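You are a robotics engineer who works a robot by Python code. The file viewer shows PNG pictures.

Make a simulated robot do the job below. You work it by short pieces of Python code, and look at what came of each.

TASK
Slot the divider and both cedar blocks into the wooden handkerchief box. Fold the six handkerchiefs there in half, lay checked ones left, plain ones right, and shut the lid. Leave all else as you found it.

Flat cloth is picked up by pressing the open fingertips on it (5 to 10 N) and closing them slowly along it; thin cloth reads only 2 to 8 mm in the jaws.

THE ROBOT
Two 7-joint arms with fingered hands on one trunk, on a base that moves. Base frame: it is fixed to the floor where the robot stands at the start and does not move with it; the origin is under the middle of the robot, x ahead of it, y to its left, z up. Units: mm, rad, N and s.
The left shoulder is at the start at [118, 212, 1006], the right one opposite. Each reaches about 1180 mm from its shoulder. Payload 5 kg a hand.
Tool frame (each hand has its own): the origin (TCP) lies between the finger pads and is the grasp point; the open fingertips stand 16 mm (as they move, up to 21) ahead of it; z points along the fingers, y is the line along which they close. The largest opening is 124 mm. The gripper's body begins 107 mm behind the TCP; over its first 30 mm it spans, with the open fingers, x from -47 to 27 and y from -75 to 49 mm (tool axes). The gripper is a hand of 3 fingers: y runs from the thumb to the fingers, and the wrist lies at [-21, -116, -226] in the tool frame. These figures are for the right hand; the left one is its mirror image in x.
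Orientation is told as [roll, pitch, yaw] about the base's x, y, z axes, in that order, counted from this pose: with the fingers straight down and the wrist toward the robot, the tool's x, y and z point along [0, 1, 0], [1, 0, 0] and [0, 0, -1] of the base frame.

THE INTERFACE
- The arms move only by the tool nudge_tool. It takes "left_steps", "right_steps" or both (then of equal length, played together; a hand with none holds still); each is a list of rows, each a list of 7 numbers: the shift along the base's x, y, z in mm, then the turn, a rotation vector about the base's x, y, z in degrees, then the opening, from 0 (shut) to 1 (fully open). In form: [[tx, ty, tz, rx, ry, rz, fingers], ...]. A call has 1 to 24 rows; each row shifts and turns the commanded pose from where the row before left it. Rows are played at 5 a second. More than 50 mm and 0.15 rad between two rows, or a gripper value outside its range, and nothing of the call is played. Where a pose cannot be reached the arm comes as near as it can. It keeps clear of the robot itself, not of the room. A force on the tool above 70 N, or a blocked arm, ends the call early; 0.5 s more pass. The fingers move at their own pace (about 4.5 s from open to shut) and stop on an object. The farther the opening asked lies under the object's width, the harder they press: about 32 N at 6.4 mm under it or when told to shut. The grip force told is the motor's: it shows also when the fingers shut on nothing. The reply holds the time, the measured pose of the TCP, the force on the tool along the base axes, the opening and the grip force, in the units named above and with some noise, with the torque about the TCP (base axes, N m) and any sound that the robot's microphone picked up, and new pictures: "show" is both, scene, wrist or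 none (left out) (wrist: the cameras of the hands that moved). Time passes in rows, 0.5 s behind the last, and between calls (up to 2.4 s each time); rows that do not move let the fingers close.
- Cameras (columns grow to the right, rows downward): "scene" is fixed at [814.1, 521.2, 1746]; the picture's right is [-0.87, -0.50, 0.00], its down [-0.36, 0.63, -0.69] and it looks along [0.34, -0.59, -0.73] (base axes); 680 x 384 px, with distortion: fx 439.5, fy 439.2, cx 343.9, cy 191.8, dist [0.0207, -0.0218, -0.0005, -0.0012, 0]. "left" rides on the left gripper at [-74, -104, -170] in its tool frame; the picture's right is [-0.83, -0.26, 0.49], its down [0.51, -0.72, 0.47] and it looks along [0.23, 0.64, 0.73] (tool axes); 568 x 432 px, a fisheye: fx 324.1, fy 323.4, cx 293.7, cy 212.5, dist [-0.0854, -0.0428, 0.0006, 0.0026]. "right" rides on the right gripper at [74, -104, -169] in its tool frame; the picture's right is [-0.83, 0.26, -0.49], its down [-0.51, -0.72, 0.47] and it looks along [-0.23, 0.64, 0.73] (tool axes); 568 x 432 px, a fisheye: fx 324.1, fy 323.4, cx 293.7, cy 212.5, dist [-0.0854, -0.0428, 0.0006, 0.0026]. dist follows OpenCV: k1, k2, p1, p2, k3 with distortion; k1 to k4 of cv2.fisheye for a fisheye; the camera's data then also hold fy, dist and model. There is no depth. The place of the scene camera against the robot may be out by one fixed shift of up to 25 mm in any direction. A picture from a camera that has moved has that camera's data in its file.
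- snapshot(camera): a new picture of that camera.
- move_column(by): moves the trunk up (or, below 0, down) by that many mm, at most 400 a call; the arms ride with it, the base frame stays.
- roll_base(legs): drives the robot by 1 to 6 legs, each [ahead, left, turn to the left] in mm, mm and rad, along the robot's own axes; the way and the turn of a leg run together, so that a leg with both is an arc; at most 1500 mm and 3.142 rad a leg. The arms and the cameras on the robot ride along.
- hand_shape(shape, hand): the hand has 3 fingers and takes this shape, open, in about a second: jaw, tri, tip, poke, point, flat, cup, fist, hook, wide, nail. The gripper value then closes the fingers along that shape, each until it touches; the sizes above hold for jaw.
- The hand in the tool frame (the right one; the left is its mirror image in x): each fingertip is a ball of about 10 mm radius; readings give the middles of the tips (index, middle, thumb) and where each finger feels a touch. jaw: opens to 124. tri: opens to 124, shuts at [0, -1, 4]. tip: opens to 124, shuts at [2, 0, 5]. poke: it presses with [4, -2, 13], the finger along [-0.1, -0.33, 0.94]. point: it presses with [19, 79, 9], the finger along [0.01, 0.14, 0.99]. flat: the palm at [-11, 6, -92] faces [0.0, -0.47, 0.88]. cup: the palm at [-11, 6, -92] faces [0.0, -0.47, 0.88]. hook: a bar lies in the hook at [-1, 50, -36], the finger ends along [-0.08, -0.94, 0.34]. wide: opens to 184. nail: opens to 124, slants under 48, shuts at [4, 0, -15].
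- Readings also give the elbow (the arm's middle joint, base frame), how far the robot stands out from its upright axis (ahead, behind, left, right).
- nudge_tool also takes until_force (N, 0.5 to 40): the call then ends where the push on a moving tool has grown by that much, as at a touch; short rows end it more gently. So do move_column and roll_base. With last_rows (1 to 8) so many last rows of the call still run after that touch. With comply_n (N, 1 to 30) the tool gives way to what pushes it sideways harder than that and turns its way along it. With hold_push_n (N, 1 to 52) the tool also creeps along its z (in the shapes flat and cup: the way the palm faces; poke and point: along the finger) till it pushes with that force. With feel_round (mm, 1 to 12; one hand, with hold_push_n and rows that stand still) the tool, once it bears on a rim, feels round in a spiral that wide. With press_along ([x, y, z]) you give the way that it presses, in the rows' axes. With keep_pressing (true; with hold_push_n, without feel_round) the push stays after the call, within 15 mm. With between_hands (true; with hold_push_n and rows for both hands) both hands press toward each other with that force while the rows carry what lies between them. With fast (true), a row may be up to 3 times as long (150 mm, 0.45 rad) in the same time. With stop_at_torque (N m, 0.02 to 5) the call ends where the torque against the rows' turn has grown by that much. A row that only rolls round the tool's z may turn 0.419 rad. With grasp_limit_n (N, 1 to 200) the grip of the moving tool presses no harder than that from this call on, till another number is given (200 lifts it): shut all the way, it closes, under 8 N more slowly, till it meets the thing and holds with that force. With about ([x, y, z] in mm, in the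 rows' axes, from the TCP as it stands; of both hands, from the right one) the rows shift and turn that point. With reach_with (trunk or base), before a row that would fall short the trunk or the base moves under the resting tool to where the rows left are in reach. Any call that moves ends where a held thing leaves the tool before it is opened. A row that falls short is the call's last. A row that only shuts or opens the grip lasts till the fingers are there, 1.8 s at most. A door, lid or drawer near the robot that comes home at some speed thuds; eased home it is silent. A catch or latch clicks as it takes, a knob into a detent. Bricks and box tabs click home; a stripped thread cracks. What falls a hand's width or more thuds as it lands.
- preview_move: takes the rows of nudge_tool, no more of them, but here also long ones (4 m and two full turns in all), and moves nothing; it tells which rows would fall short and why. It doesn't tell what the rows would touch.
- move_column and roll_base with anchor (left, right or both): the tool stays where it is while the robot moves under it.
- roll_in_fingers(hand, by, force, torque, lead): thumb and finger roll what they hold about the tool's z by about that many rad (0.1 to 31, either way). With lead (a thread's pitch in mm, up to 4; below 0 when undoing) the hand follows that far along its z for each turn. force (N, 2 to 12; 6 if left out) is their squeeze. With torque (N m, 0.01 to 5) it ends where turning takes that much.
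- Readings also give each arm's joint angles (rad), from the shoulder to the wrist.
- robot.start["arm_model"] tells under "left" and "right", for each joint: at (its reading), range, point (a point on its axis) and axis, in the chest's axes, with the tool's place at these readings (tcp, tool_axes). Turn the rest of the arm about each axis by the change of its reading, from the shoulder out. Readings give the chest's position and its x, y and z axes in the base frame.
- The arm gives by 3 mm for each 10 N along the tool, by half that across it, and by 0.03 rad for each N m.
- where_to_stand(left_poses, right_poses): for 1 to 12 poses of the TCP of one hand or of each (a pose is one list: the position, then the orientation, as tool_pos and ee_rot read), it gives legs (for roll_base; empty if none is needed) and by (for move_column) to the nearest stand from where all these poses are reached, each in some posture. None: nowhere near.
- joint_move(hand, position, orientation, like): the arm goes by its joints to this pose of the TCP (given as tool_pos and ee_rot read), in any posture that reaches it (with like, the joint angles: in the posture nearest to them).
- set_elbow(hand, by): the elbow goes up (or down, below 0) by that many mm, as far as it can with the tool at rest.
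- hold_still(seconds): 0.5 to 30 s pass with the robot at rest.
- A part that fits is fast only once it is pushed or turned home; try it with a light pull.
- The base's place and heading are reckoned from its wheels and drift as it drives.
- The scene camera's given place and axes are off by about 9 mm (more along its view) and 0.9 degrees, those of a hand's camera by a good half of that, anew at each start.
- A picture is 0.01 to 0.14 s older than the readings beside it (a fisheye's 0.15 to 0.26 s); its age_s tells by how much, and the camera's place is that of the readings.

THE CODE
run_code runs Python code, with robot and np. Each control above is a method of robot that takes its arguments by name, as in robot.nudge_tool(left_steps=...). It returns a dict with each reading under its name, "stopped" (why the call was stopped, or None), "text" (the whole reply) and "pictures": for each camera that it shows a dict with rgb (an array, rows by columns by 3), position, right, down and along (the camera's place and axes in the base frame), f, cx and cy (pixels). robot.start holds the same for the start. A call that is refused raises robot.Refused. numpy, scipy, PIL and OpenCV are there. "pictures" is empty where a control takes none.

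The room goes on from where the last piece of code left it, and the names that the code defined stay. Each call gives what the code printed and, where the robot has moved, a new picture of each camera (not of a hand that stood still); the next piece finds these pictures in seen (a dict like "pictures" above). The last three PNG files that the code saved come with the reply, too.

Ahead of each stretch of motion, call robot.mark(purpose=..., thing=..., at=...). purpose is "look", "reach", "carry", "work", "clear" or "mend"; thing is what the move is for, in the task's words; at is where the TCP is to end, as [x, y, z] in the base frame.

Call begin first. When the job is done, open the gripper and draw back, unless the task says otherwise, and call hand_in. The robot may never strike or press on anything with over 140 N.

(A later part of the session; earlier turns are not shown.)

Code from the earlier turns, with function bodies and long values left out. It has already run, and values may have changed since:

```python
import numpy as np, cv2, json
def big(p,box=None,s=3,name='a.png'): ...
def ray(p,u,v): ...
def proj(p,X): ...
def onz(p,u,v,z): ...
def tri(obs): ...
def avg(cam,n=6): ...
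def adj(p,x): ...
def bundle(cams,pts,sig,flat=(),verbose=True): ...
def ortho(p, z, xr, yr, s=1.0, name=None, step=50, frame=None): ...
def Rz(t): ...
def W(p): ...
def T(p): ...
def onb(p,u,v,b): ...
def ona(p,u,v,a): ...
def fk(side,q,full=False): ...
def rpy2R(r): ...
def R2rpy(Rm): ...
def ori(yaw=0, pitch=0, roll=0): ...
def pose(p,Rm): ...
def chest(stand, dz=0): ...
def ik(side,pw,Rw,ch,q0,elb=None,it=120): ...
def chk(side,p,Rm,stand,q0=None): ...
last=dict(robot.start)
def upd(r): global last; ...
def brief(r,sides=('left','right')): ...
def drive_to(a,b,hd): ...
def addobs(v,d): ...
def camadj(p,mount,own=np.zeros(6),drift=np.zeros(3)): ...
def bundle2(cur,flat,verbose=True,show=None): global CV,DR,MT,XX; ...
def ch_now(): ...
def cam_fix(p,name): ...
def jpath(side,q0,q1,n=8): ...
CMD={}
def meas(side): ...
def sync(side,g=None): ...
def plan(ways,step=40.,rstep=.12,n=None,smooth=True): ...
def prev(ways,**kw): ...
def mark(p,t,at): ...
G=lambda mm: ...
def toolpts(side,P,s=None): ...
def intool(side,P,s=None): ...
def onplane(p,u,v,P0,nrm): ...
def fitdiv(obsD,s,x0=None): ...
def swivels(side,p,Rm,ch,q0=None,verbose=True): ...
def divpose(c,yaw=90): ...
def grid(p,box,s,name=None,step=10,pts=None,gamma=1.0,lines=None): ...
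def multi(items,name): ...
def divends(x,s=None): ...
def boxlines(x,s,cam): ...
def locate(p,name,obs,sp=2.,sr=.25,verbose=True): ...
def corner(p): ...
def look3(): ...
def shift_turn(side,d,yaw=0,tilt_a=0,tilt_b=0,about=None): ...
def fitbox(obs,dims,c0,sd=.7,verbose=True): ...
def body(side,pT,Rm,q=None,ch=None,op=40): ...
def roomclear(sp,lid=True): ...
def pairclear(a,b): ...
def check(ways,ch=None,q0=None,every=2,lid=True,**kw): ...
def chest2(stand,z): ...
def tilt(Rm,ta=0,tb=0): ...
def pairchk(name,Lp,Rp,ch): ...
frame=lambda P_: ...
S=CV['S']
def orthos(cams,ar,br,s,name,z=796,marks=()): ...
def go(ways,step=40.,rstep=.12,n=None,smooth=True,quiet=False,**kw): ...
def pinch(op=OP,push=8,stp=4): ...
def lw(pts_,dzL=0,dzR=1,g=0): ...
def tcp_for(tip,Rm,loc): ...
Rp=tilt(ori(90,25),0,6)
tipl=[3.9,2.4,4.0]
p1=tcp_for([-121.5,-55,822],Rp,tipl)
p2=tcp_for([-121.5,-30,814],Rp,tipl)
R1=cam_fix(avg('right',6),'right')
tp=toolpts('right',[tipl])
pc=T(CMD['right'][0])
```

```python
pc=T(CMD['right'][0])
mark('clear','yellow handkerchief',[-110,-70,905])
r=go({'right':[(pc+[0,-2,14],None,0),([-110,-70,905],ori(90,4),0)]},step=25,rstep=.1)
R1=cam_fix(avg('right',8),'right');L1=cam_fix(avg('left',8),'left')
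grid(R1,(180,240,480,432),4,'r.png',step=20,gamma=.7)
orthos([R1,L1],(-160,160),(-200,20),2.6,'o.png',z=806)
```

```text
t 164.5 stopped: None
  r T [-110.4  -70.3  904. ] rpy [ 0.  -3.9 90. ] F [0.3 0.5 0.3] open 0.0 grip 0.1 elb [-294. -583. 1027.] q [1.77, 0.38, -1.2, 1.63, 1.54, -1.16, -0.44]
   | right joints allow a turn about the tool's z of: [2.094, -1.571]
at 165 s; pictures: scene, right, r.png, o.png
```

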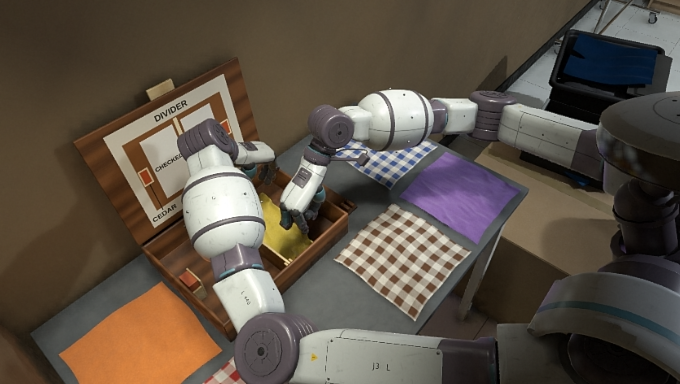

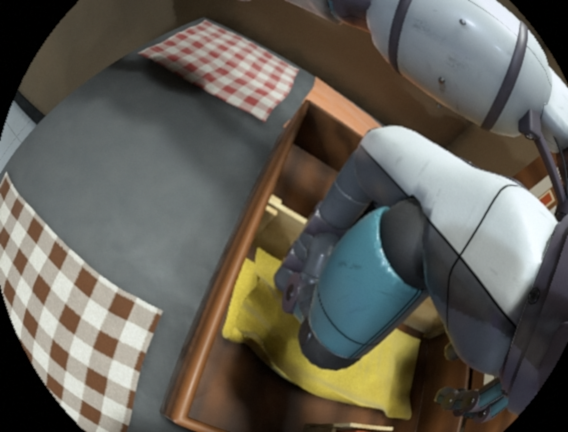

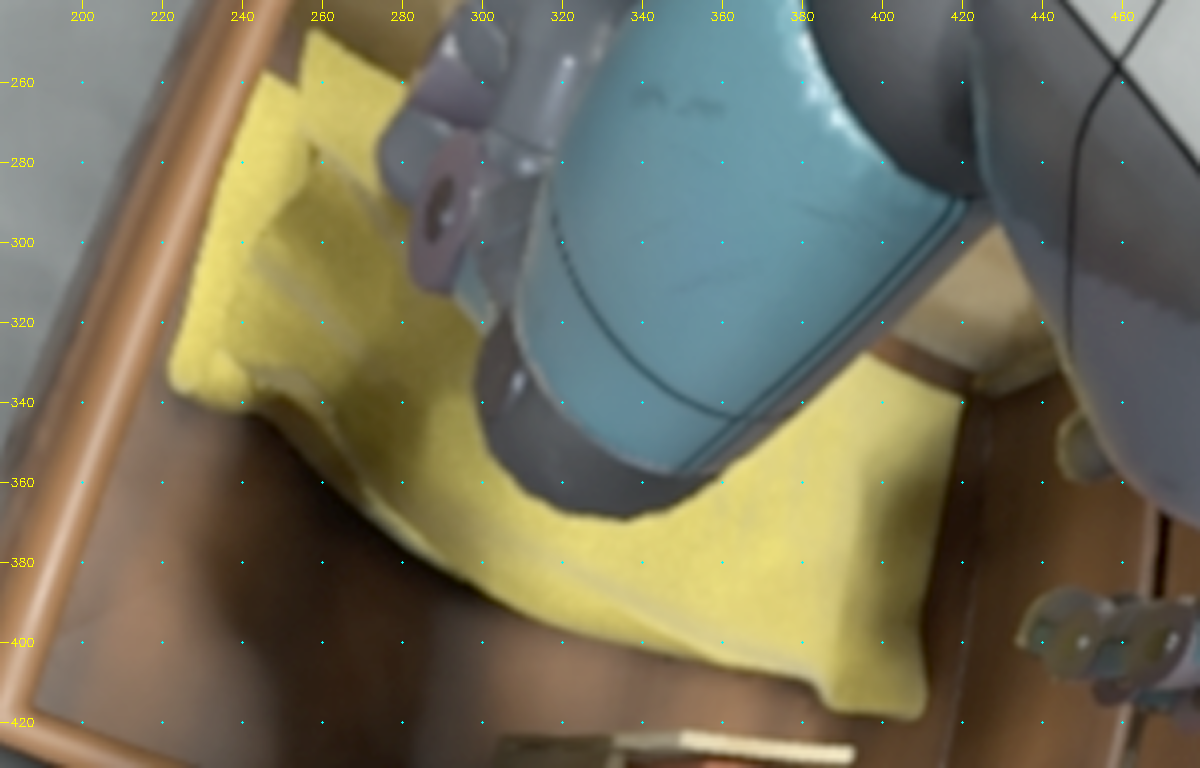

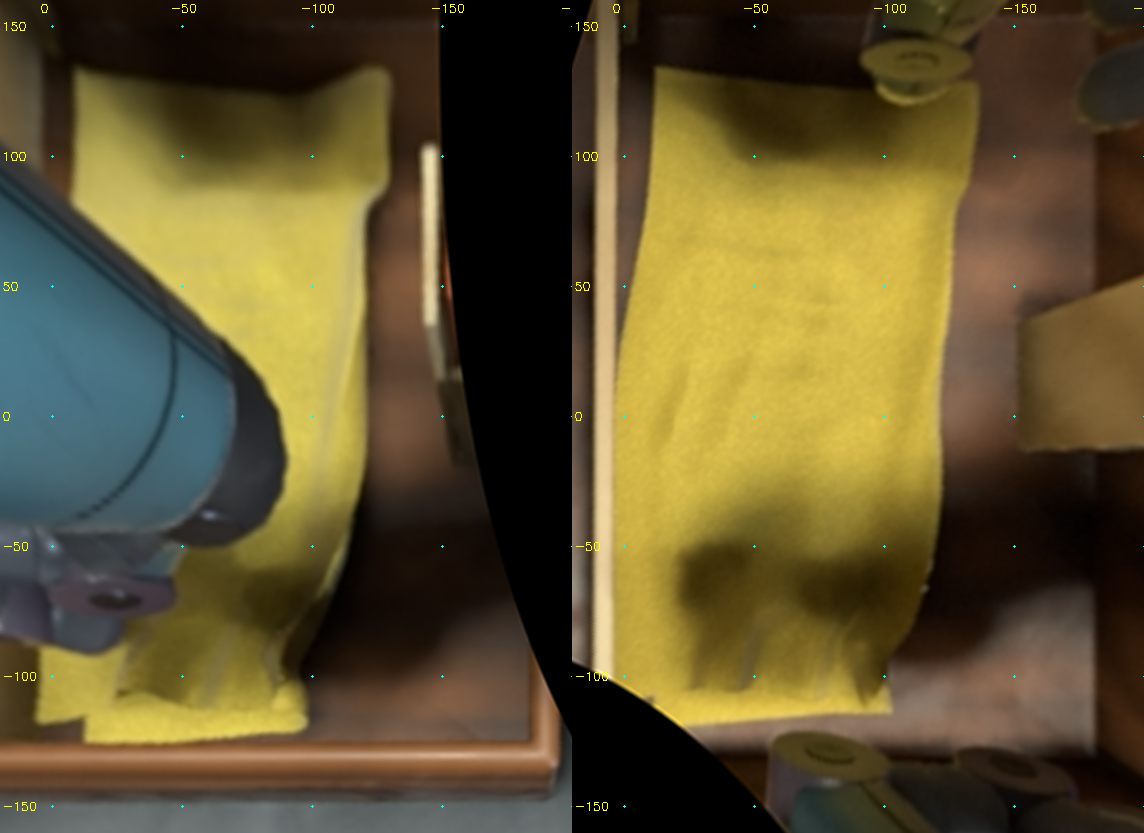

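```python
sc=dict(S,rgb=avg('scene')['rgb'])
orthos([sc],(-470,180),(-680,-60),1.5,'o.png',z=797,marks=[(-175,-379),(-428,-376),(-427,-624),(-177,-627),(-175,-101),(-425,-96),(-426,-345),(-178,-349)])
RL0=ori(-90,.3);RR0=ori(90,0)
wy={'left':[([20,-190,950],tilt(ori(-90),0,-6),G(46)),([-217,-507,880],RL0,G(46)),([-217,-507,815],RL0,G(46))],'right':[([-190,-170,945],RR0,G(46)),([-387,-498,880],RR0,G(46)),([-387,-498,818],RR0,G(46))]}
check(wy,step=45,every=2)
prev(wy,step=45)
```

```text
0 (71, 11, 7) l e0 elb[-324, 191, 1027] {} | r e0 elb[-301, -608, 1035] {}
2 (84, 11, 7) l e0 elb[-318, 182, 1031] {} | r e0 elb[-319, -656, 1048] {}
4 (91, 11, 7) l e0 elb[-315, 170, 1024] {} | r e0 elb[-350, -709, 1052] {}
6 (93, 11, 7) l e0 elb[-311, 150, 1013] {} | r e0 elb[-404, -773, 1055] {}
8 (91, 11, 7) l e0 elb[-304, 118, 1001] {} | r e0 elb[-479, -836, 1070] {}
10 (88, 11, 7) l e0 elb[-298, 79, 990] {} | r e0 elb[-565, -884, 1098] {}
12 (85, 11, 7) l e0 elb[-297, 41, 978] {} | r e0 elb[-639, -909, 1135] {}
14 (84, 11, 7) l e0 elb[-300, 17, 966] {} | r e0 elb[-680, -916, 1160] {}
16 (83, 11, 7) l e0 elb[-310, 17, 947] {} | r e0 elb[-681, -916, 1156] {}
17 (83, 11, 7) l e0 elb[-320, 20, 929] {} | r e0 elb[-674, -915, 1146] {}
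18 rows; every row is in reach
left fingertips at the last pose, as now bent (base frame): [[1009.0, -411.0, 810.0], [1031.0, -417.0, 810.0], [1026.0, -364.0, 811.0]]
right fingertips at the last pose, as now bent (base frame): [[851.0, -346.0, 813.0], [866.0, -355.0, 874.0], [846.0, -351.0, 867.0]]
at 165 s; pictures: scene, o.png
```

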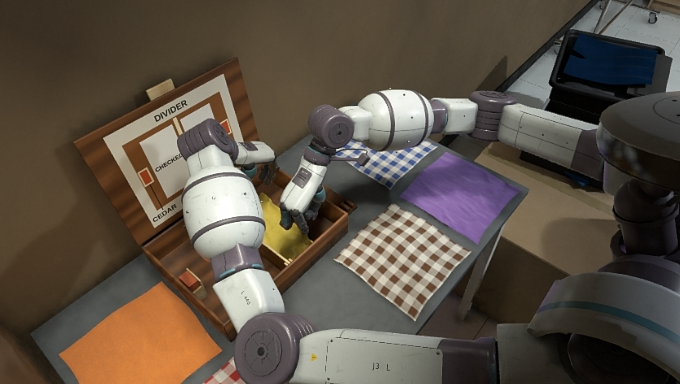

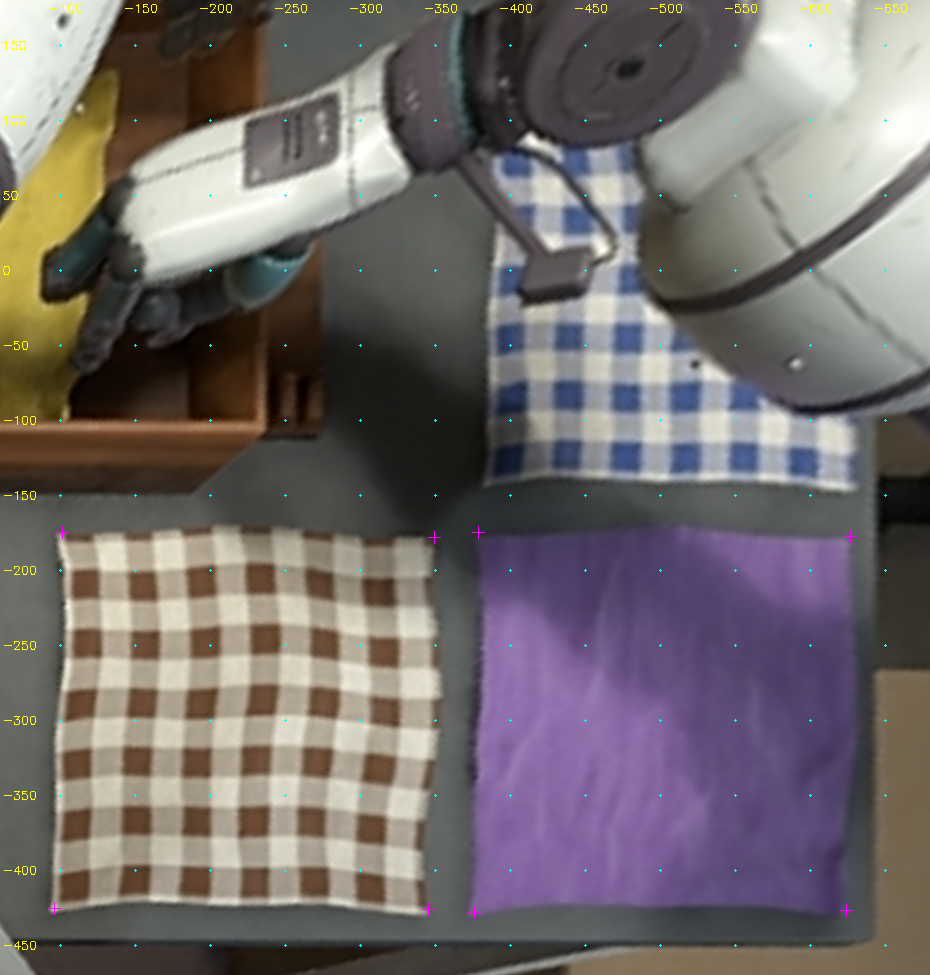

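```python
mark('reach','purple plain handkerchief',[-387,-498,817])
r=upd(robot.hand_shape(shape='jaw',hand='right'));CMD['right'][2]=1.
wy={'left':[([20,-190,950],tilt(ori(-90),0,-6),G(46)),([-217,-507,870],RL0,G(46))],'right':[([-190,-170,945],RR0,G(46)),([-387,-498,873],RR0,G(46))]}
r=go(wy,step=45,grasp_limit_n=7.5)
L1=cam_fix(avg('left',6),'left');R1=cam_fix(avg('right',6),'right')
orthos([L1,R1],(-460,-140),(-660,-340),2.2,'o.png',z=798,marks=[(-217,-505),(-387,-500)])
```

```text
t 169.7 stopped: None
  l T [-217.4 -508.1  871.2] rpy [  0.2   0.  -89.8] F [ 0.5  0.3 -0.2] open 44.6 grip 0.1 elb [-307.   12.  953.] q [1.61, 0.12, -1.16, 1.71, 1.19, -1.3, -0.18]
  r T [-387.5 -497.5  871.5] rpy [ 0.1 -0.1 90.2] F [-0.1  0.1  0.5] open 45.4 grip 0.0 elb [-683. -917. 1161.] q [1.4, 1.55, -1.06, 2.38, 1.92, -0.99, -0.92]
   | left joints allow a turn about the tool's z of: [2.793, -1.222]
   | right joints allow a turn about the tool's z of: [0.524, -1.92]
at 170 s; pictures: scene, right, left, o.png
```

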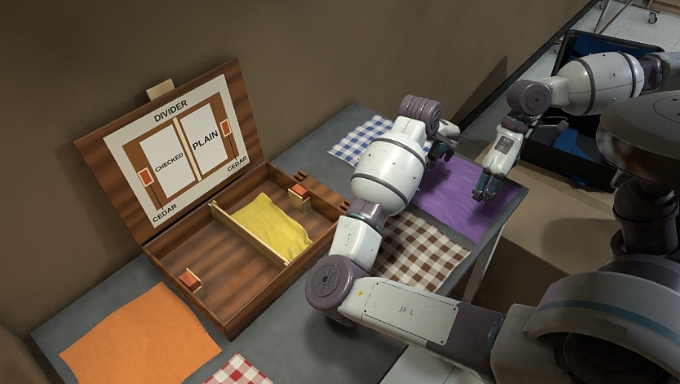

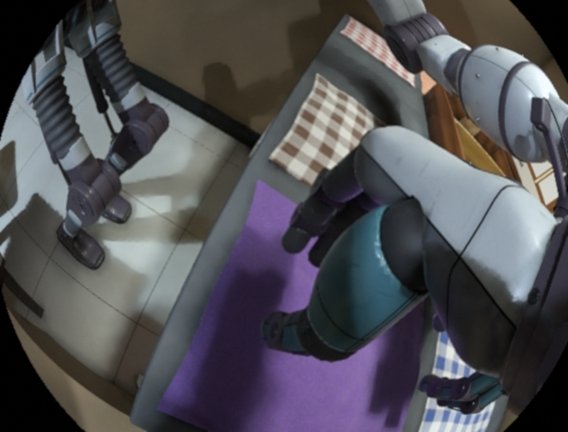

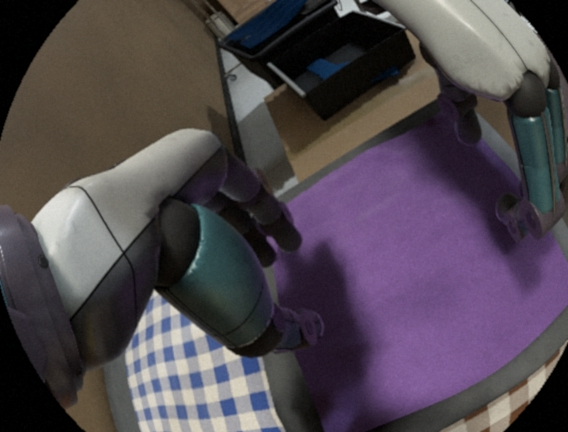

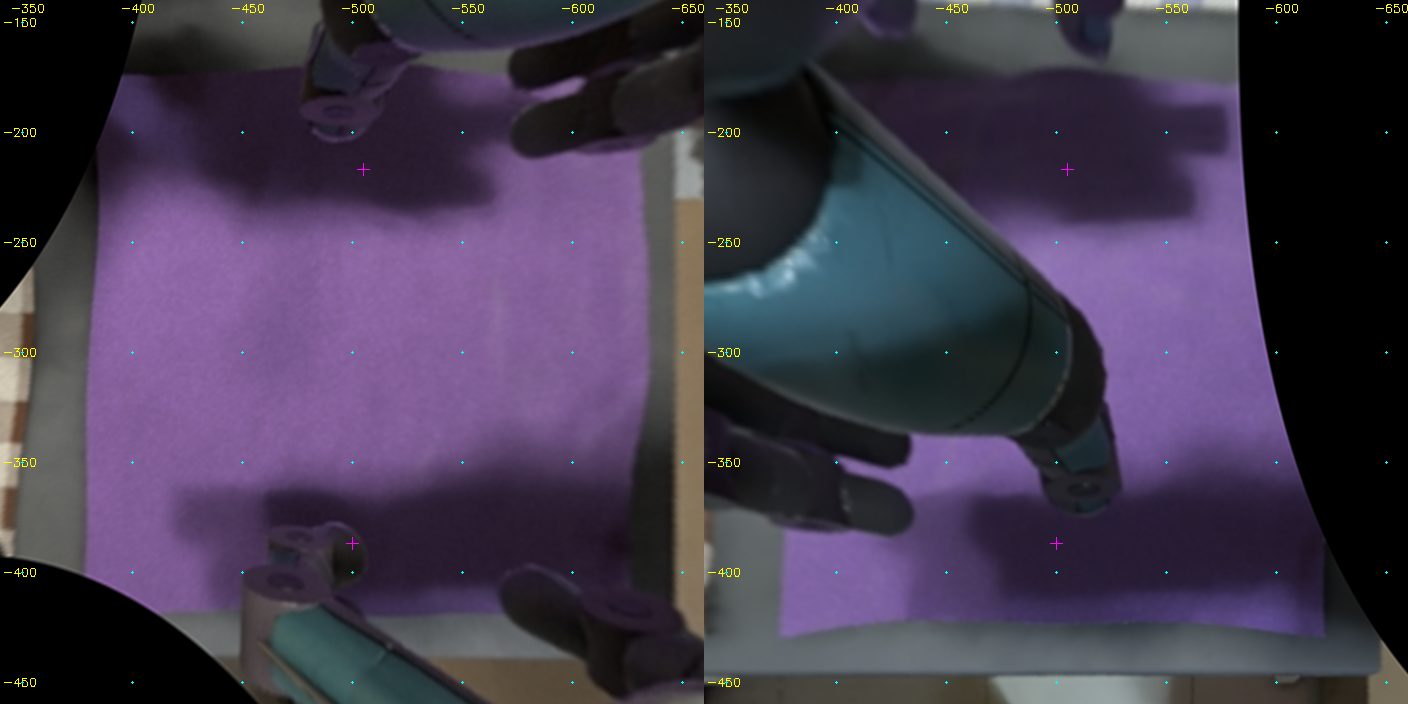

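```python
wy={'left':[([-217,-510.3,817],RL0,G(46))],'right':[([-387,-496.5,820],RR0,G(46))]}
r=go(wy,step=20,quiet=True)
r=go({'left':[(None,None,None)],'right':[(None,None,None)]},n=[5],hold_push_n=6)
```

```text
t 172.9 stopped: None
  l T [-217.6 -511.3  813.5] rpy [  0.3  -0.1 -89.8] F [ 1.4 -0.2  5.2] open 47.5 grip 0.0 elb [-321.   16.  927.] q [1.56, 0.13, -1.2, 1.68, 1.15, -1.24, -0.22]
  r T [-387.7 -495.9  815.8] rpy [ 0.1 -0.1 90.1] F [1.  0.1 5.5] open 46.3 grip 0.1 elb [-673. -915. 1142.] q [1.32, 1.52, -1.11, 2.35, 1.83, -0.91, -0.95]
   | left_mean force: [0.91, -0.04, 4.19]
   | left_touch: [[-13.3, 34.9, 15.9], -, -]
   | right_mean force: [0.37, -0.09, 3.96]
   | right_touch: [[14.1, 33.3, 16.1], -, [5.5, -38.4, 16.2]]
   | left joints allow a turn about the tool's z of: [2.793, -1.222]
   | right joints allow a turn about the tool's z of: [0.524, -1.745]
at 173 s; pictures: scene, right, left
```

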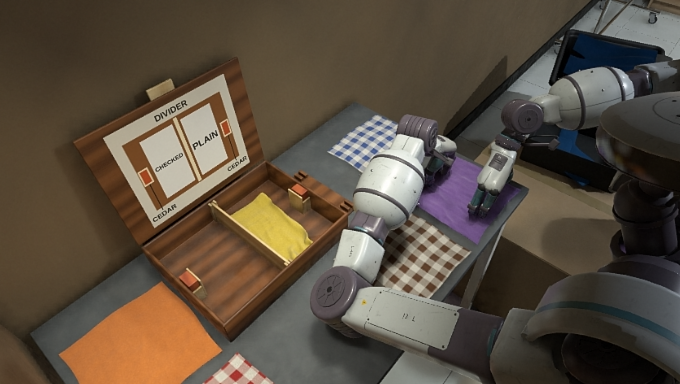

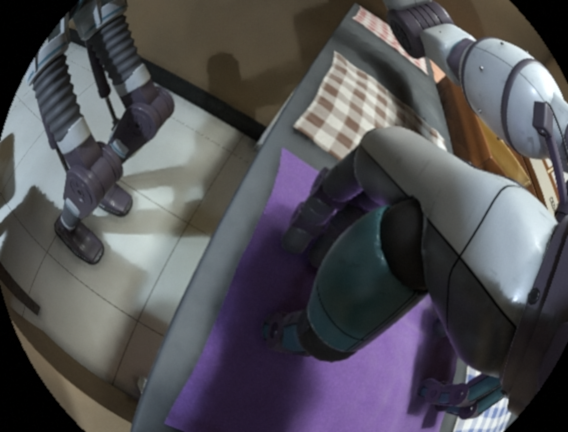

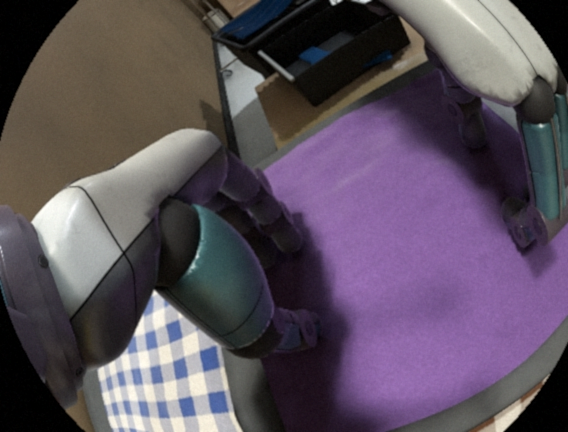

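```python
def touches(s):
    l=[x for x in last['text'].split('\n') if x.startswith(s+'_touch')]
    if not l: return [False]*3
    t=eval(l[0].split(':',1)[1].replace('-,','None,').replace(', -]',', None]'));return [x is not None for x in t]
print(touches('left'),touches('right'),last['left_wrist_torque'] if 'left_wrist_torque' in last else [k for k in last if 'torq' in k])
r=go({'left':[(None,ori(-90,1.1),None)],'right':[(None,None,None)]},n=[2],hold_push_n=6)
print(touches('left'),touches('right'),[ (k,last[k]) for k in last if 'torq' in k])
```

```text
[True, False, False] [True, False, True] [-0.2, 0.09, 0.06]
t 173.8 stopped: None
  l T [-217.3 -510.7  813.9] rpy [  0.   -0.3 -89.7] F [0.2 0.1 6.2] open 45.6 grip 0.1 elb [-321.   16.  926.] q [1.56, 0.13, -1.2, 1.68, 1.16, -1.23, -0.22]
  r T [-387.9 -496.4  815.8] rpy [ 0.1 -0.5 90.1] F [0.4 0.1 7.7] open 46.7 grip 0.1 elb [-674. -915. 1143.] q [1.32, 1.52, -1.11, 2.35, 1.84, -0.91, -0.96]
   | left_touch: [-, -, [-4.9, -37.9, 15.8]]
   | right_touch: [[14.0, 33.9, 15.3], -, [4.2, -38.0, 15.8]]
   | left joints allow a turn about the tool's z of: [2.793, -1.222]
   | right joints allow a turn about the tool's z of: [0.524, -1.92]
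[False, False, True] [True, False, True] [('left_wrist_torque', [0.18, 0.03, 0.0]), ('right_wrist_torque', [-0.16, -0.01, -0.04])]
at 174 s; pictures: scene
```

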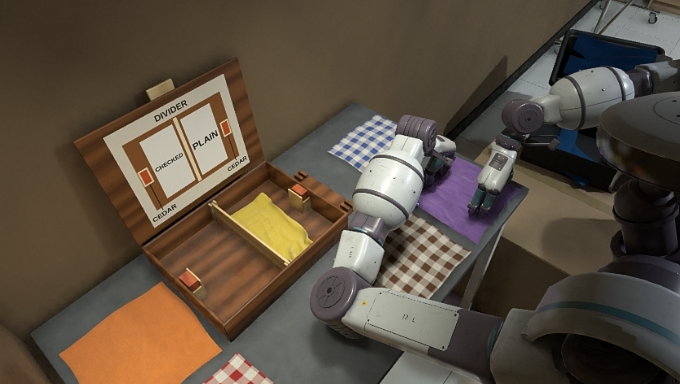

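```python
mark('work','purple plain handkerchief: pinch its midline',[-387,-497,817])
r=go({'left':[(None,ori(-90,.7),None)],'right':[(None,ori(90,-.1),None)]},n=[1],hold_push_n=6,quiet=True)
print(touches('left'),touches('right'),[ (k,last[k]) for k in last if 'torq' in k])
r=go({'left':[(None,None,0)],'right':[(None,None,0)]},n=[8],hold_push_n=6,grasp_limit_n=7.5)
```

```text
[False, False, True] [True, False, False] [('left_wrist_torque', [0.2, 0.04, 0.0]), ('right_wrist_torque', [-0.06, 0.02, 0.02])]
t 179.0 stopped: None
  l T [-217.1 -509.8  814.7] rpy [ -0.1  -0.4 -89.7] F [-0.9  3.6  5.9] open 0.0 grip 7.0 elb [-321.   16.  926.] q [1.56, 0.13, -1.2, 1.68, 1.16, -1.24, -0.22]
  r T [-388.1 -496.3  815.9] rpy [ 0.   0.  90.1] F [ 1.4 -0.9  4.7] open 0.0 grip 7.6 elb [-673. -915. 1143.] q [1.32, 1.52, -1.1, 2.35, 1.83, -0.91, -0.94]
   | left_mean force: [0.05, 3.41, 5.48]
   | right_mean force: [0.85, -1.28, 5.91]
   | left joints allow a turn about the tool's z of: [2.793, -1.222]
   | right joints allow a turn about the tool's z of: [0.524, -1.92]
at 179 s; pictures: scene, right, left
```

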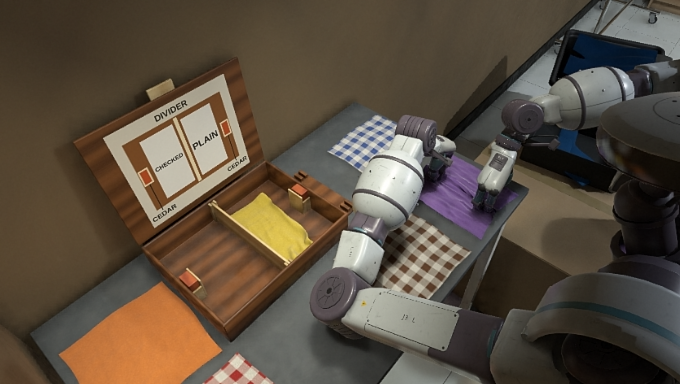

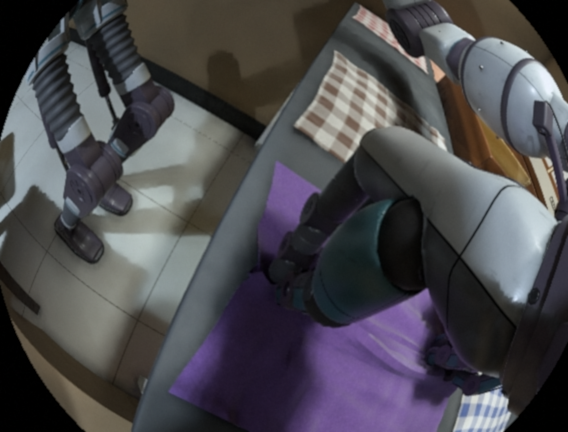

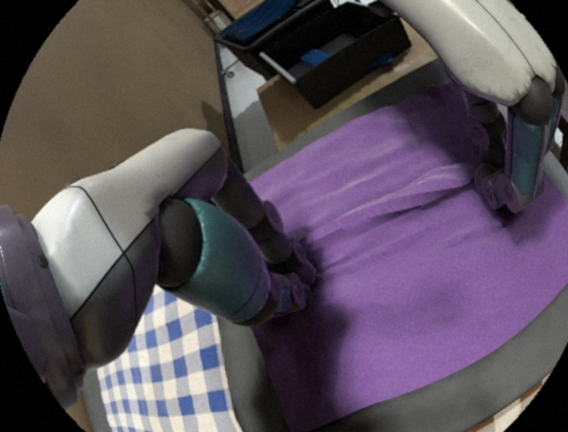

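```python
print([l for l in last['text'].split('\n') if 'fingertips' in l or 'touch' in l])
L2=cam_fix(avg('left',8),'left');R2=cam_fix(avg('right',8),'right')
multi([(L2,(230,170,400,350),4,dict(step=20,gamma=.6)),(R2,(200,190,370,370),4,dict(step=20,gamma=.6))],'m.png')
orthos([L2,R2],(-460,-140),(-660,-340),2.2,'o.png',z=798,marks=[(-217,-507),(-387,-499)])
r=upd(robot.hold_still(seconds=.5));brief(r)
print([l for l in last['text'].split('\n') if 'fingertips' in l or 'touch' in l])
```

```text
['left_fingertips: [[-8.9, 1.2, 5.4], [16.1, 0.0, 3.5], [0.3, -11.1, 5.1]]', 'right_fingertips: [[8.4, 6.4, 5.4], [-15.9, 1.9, 4.1], [-1.2, -6.3, 4.7]]']
t 179.5 stopped: None
  l T [-217.1 -509.8  814.7] rpy [ -0.1  -0.4 -89.7] F [-1.   3.4  5.8] open 0.0 grip 7.3 elb [-321.   16.  926.] q [1.56, 0.13, -1.2, 1.68, 1.16, -1.24, -0.22]
  r T [-388.1 -496.2  815.9] rpy [ 0.   0.  90.1] F [ 1.2 -1.2  5.5] open 0.0 grip 7.3 elb [-673. -915. 1143.] q [1.32, 1.52, -1.1, 2.35, 1.82, -0.91, -0.94]
   | left_mean force: [-0.3, 3.52, 5.65]
   | right_mean force: [0.81, -1.42, 5.41]
['left_fingertips: [[-8.9, 1.2, 5.4], [16.1, 0.0, 3.5], [0.3, -11.1, 5.1]]', 'right_fingertips: [[8.4, 6.4, 5.4], [-15.9, 1.9, 4.1], [-1.2, -6.3, 4.7]]']
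at 180 s; pictures: scene, m.png, o.png
```

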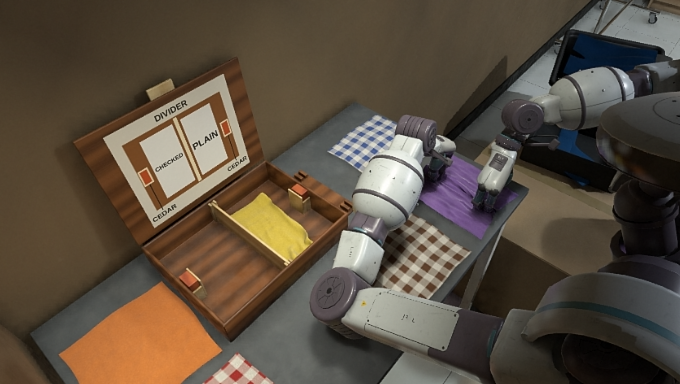

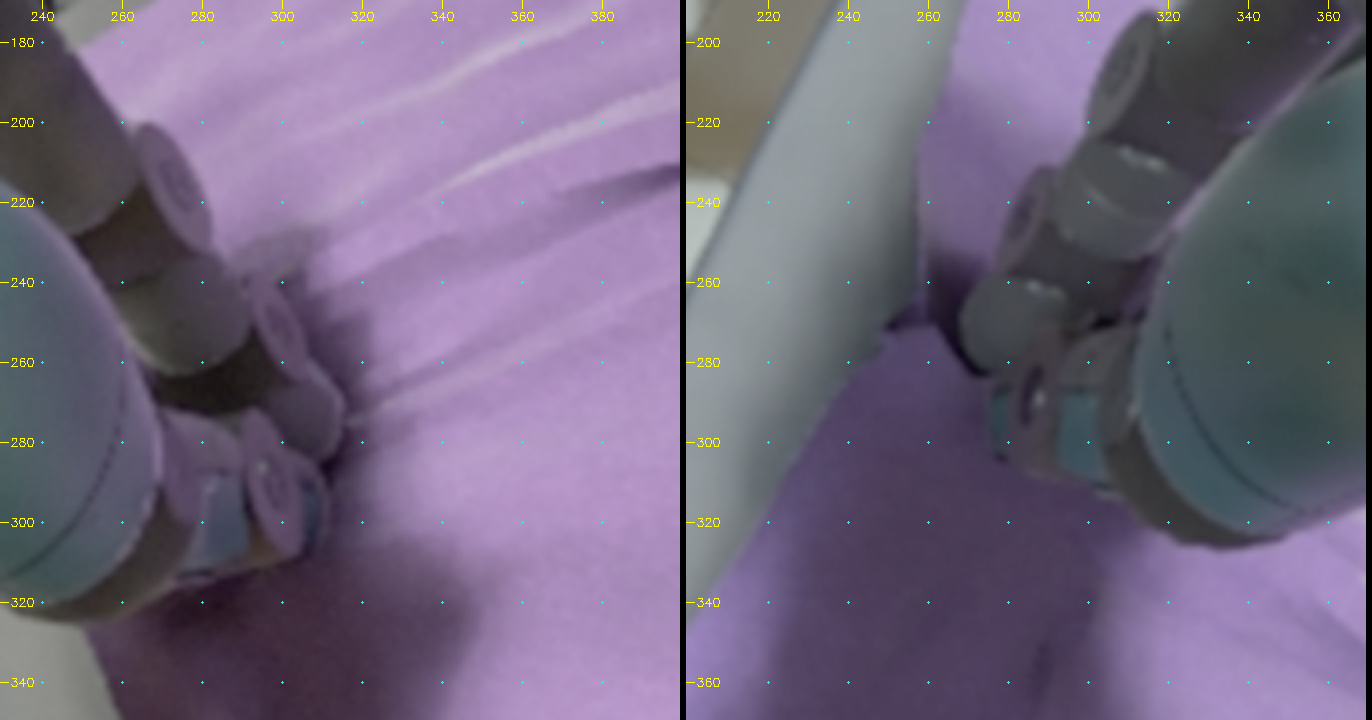

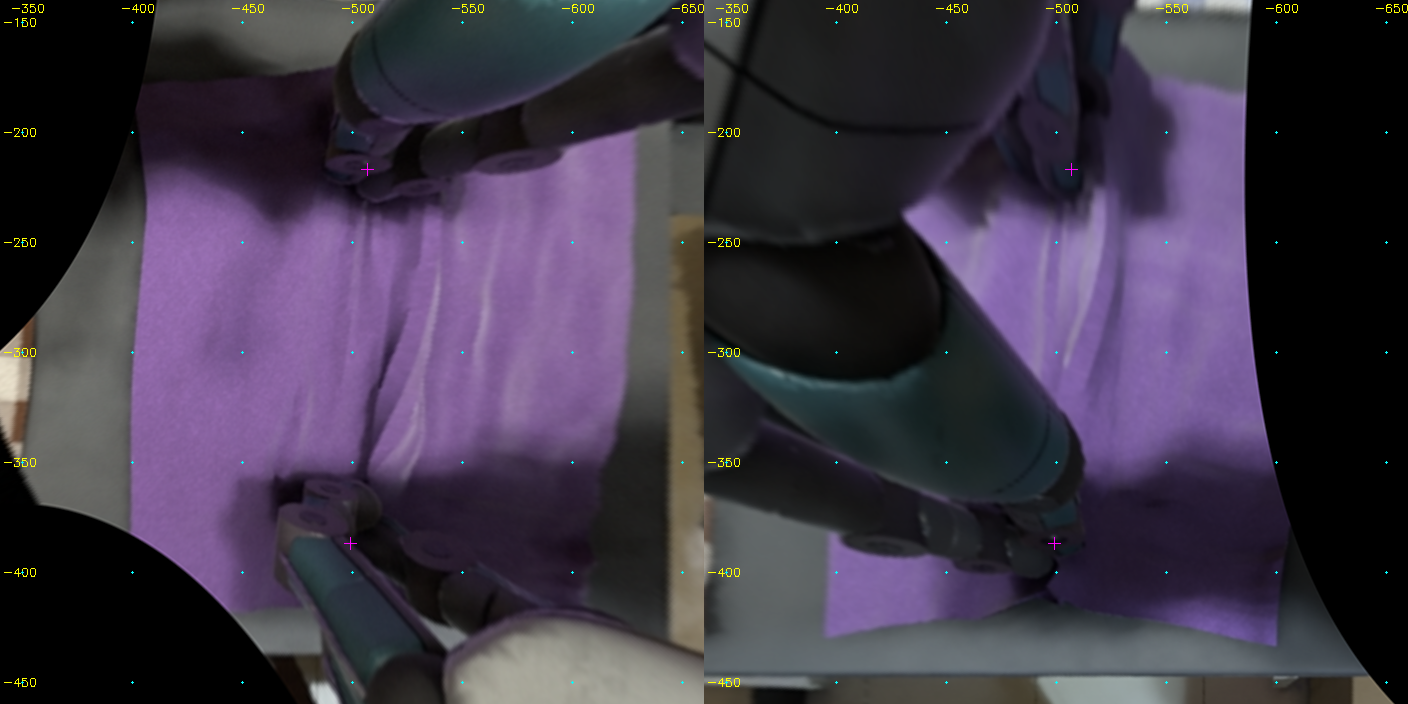

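```python
pc=T(CMD['right'][0])
r=go({'right':[(pc+[0,0,16],None,0)]},step=5)
print([l for l in last['text'].split('\n') if 'fingertips' in l or 'touch' in l])
L3=cam_fix(avg('left',8),'left');R3=cam_fix(avg('right',8),'right')
multi([(L3,(400,90,568,270),4,dict(step=20,gamma=.6)),(R3,(200,190,370,370),4,dict(step=20,gamma=.6))],'m.png')
```

```text
t 180.8 stopped: None
  r T [-388.1 -496.3  830.6] rpy [ 0.   0.  90.1] F [-0.   0.1  0.2] open 0.0 grip 2.8 elb [-676. -916. 1148.] q [1.33, 1.53, -1.08, 2.36, 1.85, -0.93, -0.94]
   | right joints allow a turn about the tool's z of: [0.524, -1.92]
['left_fingertips: [[-8.9, 1.2, 5.4], [16.1, 0.0, 3.5], [0.3, -11.1, 5.1]]', 'right_fingertips: [[8.7, 6.8, 5.6], [-15.8, 4.7, 4.4], [-0.2, -7.8, 3.6]]']
at 182 s; pictures: scene, right, m.png
```

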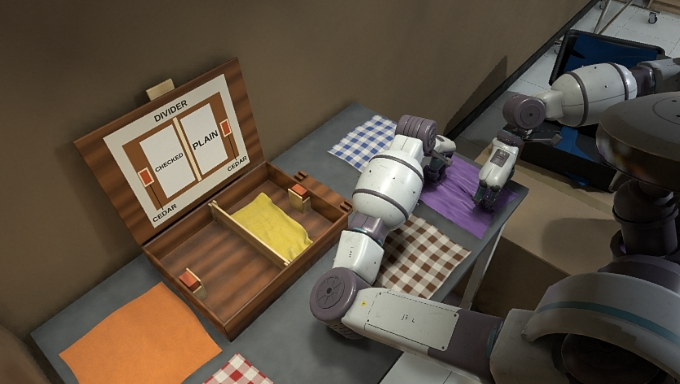

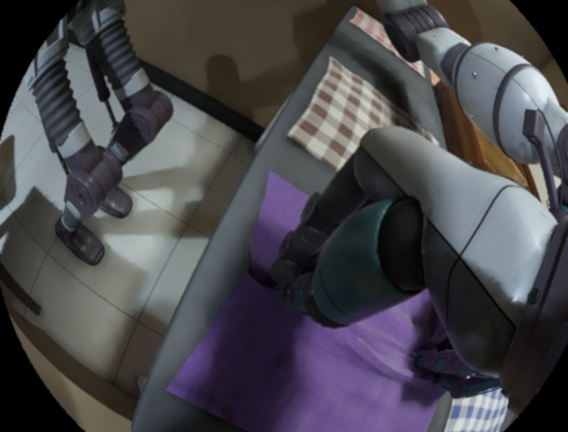

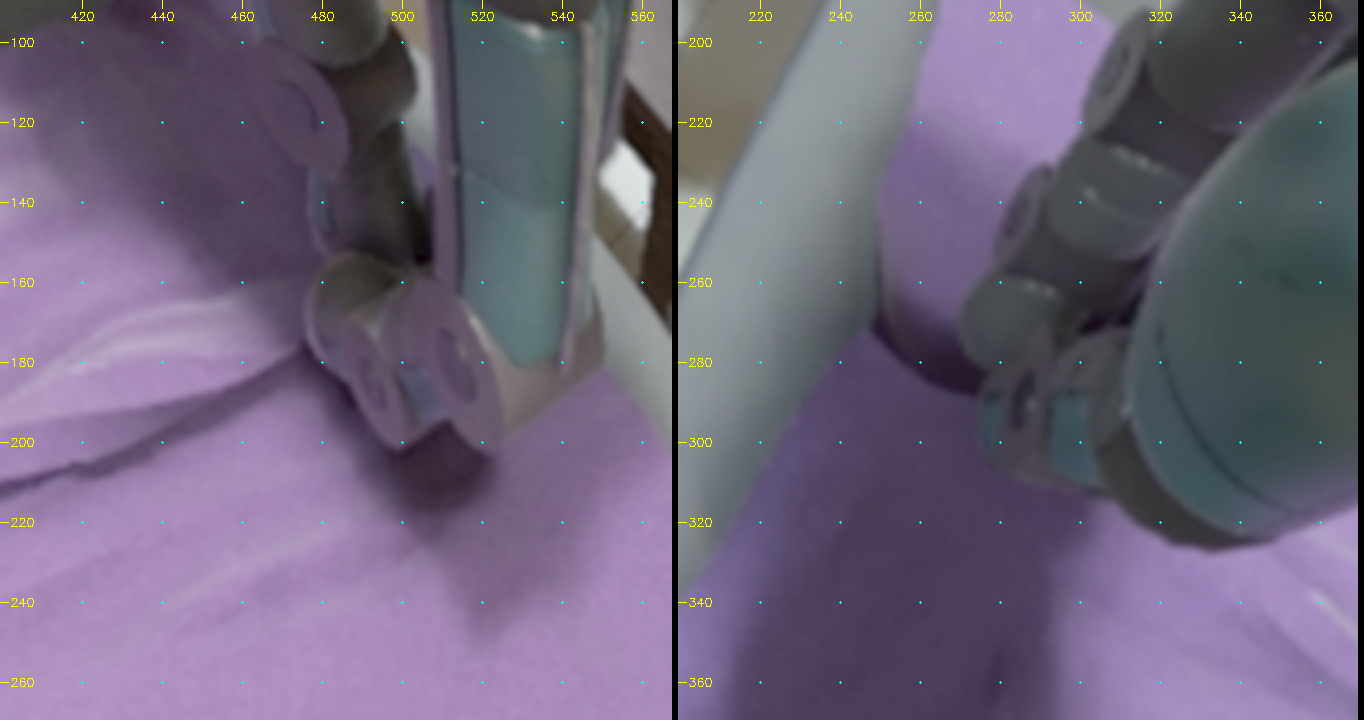

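```python
mark('mend','purple plain handkerchief: smooth the pleat out for a wider pinch',[-387,-497,817])
r=go({'right':[([-387.5,-496.5,818.5],None,0)]},step=7,quiet=True)
r=go({'left':[(None,None,0)],'right':[(None,None,0)]},n=[2],hold_push_n=7,quiet=True)
r=go({'left':[(None,None,G(48))],'right':[(None,None,G(48))]},n=[8],hold_push_n=7)
print([l for l in last['text'].split('\n') if 'fingertips' in l or 'torque' in l])
L2=cam_fix(avg('left',8),'left');R2=cam_fix(avg('right',8),'right')
orthos([L2,R2],(-460,-140),(-660,-340),2.2,'o.png',z=798,marks=[(-217,-507),(-387,-499)])
```

```text
t 189.1 stopped: None
  l T [-217.2 -510.2  813.8] rpy [ -0.1  -0.3 -89.7] F [0.3 1.3 4.6] open 41.9 grip 0.6 elb [-321.   16.  926.] q [1.56, 0.13, -1.2, 1.68, 1.16, -1.24, -0.22]
  r T [-388.3 -495.5  815.7] rpy [ 0.1 -0.5 90.1] F [-0.3 -0.1  7.1] open 48.7 grip 0.0 elb [-674. -915. 1143.] q [1.31, 1.52, -1.09, 2.35, 1.84, -0.91, -0.96]
   | left_mean force: [0.48, 1.19, 4.75]
   | left_touch: [-, -, [-5.0, -35.2, 15.8]]
   | right_mean force: [0.11, 0.36, 7.22]
   | right_touch: [[13.9, 35.3, 16.1], -, -]
   | left joints allow a turn about the tool's z of: [2.793, -1.222]
   | right joints allow a turn about the tool's z of: [0.524, -1.92]
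['left_wrist_torque: [0.14, 0.06, -0.02]', 'left_fingertips: [[-8.4, 32.6, 4.7], [15.3, 27.1, 3.9], [-0.1, -31.3, 4.1]]', 'right_wrist_torque: [0.18, 0.02, 0.01]', 'right_fingertips: [[9.2, 33.5, 4.8], [-16.4, 33.3, 5.2], [-0.2, -35.0, 3.2]]']
at 189 s; pictures: scene, right, left, o.png
```

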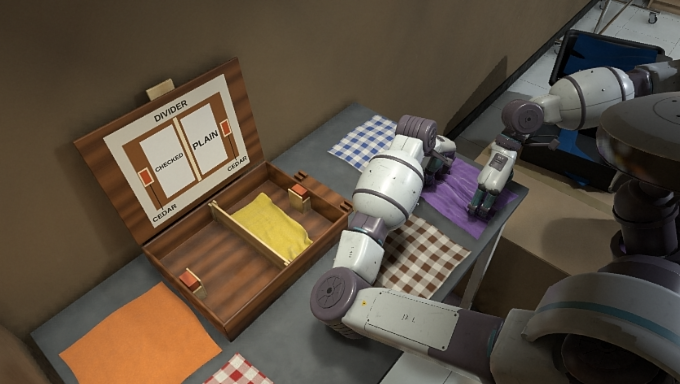

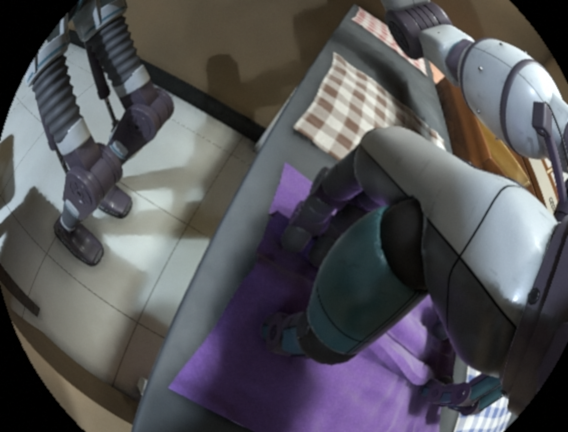

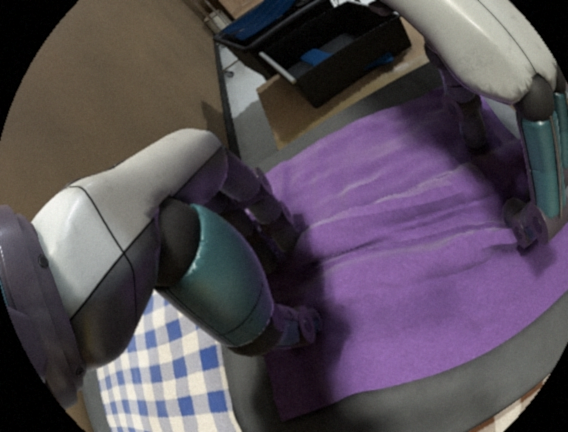

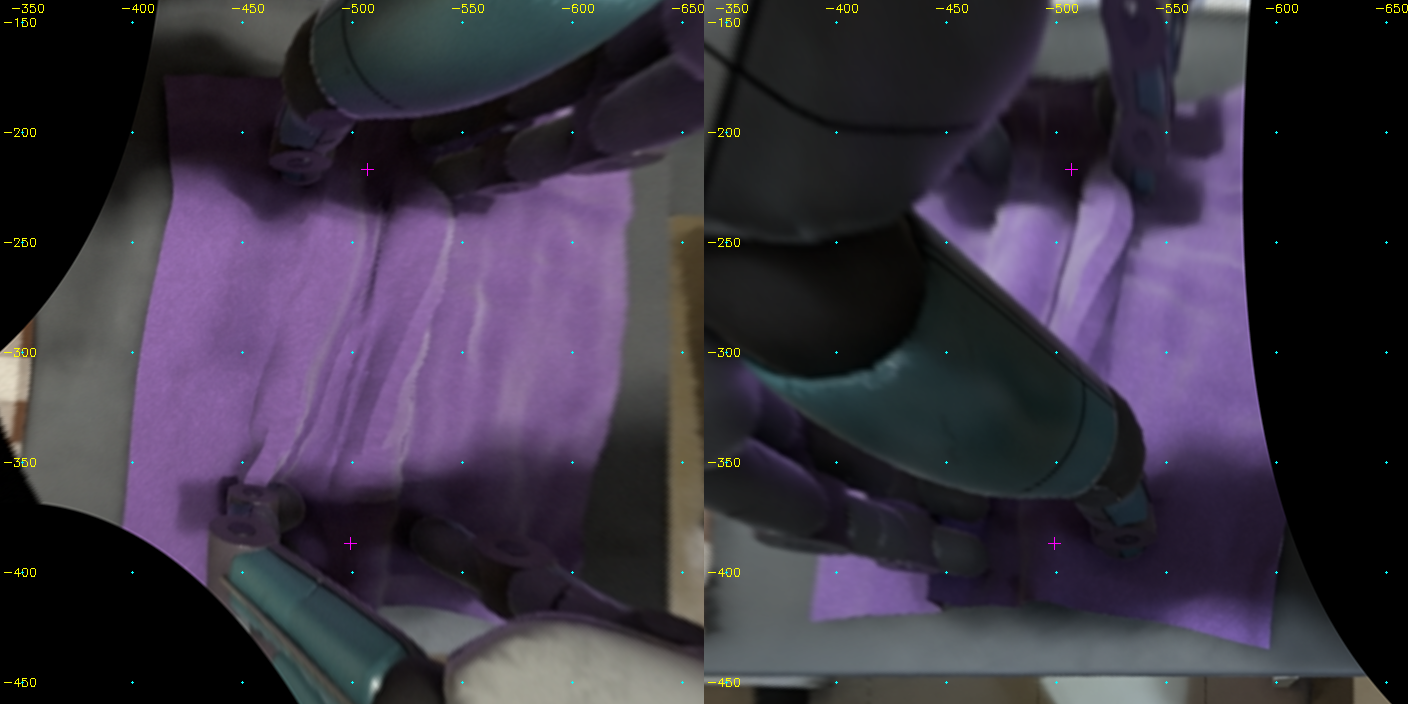

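```python
RLd=ori(-90,11);RRd=ori(90,-11)
pL=tcp_for([-217,-433,810],RLd,[0,-34,4]);pR=tcp_for([-385,-410,812],RRd,[-3,34,5])
print(pL,pR)
cl=T(CMD['left'][0]);cr=T(CMD['right'][0])
mark('mend','purple plain handkerchief: draw it flat by its left edge',pR)
wy={'left':[(cl+[0,0,18],None,G(46)),(pL+[0,0,22],RLd,G(46))],'right':[(cr+[0,0,18],None,G(46)),(pR+[0,0,22],RRd,G(46))]}
check(wy,step=20,every=3)
r=go(wy,step=20)
L2=cam_fix(avg('left',8),'left');R2=cam_fix(avg('right',8),'right')
orthos([L2,R2],(-460,-140),(-650,-330),2.2,'o.png',z=798,marks=[(-217,-433),(-385,-410)])
```

```text
[-217.  -465.6  820.4] [-388.  -442.4  823.4]
0 (81, 11, 7) l e0 elb[-318, 16, 933] {} | r e0 elb[-676, -915, 1148] {}
3 (72, 11, 7) l e0 elb[-347, 84, 904] {} | r e0 elb[-597, -892, 1087] {}
t 190.7 stopped: None
  l T [-216.3 -466.1  841.5] rpy [  0.3 -10.9 -89.9] F [ 0.4  0.5 -0.7] open 46.0 grip 0.1 elb [-348.   83.  902.] q [1.48, 0.27, -1.09, 1.81, 1.23, -1.13, -0.3]
  r T [-388.5 -442.5  845.6] rpy [-0.1 11.1 90. ] F [0.  0.3 0.5] open 45.2 grip 0.1 elb [-597. -893. 1085.] q [1.4, 1.31, -1.04, 2.46, 1.54, -1.2, -0.5]
   | left joints allow a turn about the tool's z of: [2.967, -1.047]
   | right joints allow a turn about the tool's z of: [0.175, -1.745]
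at 191 s; pictures: scene, right, left, o.png
```

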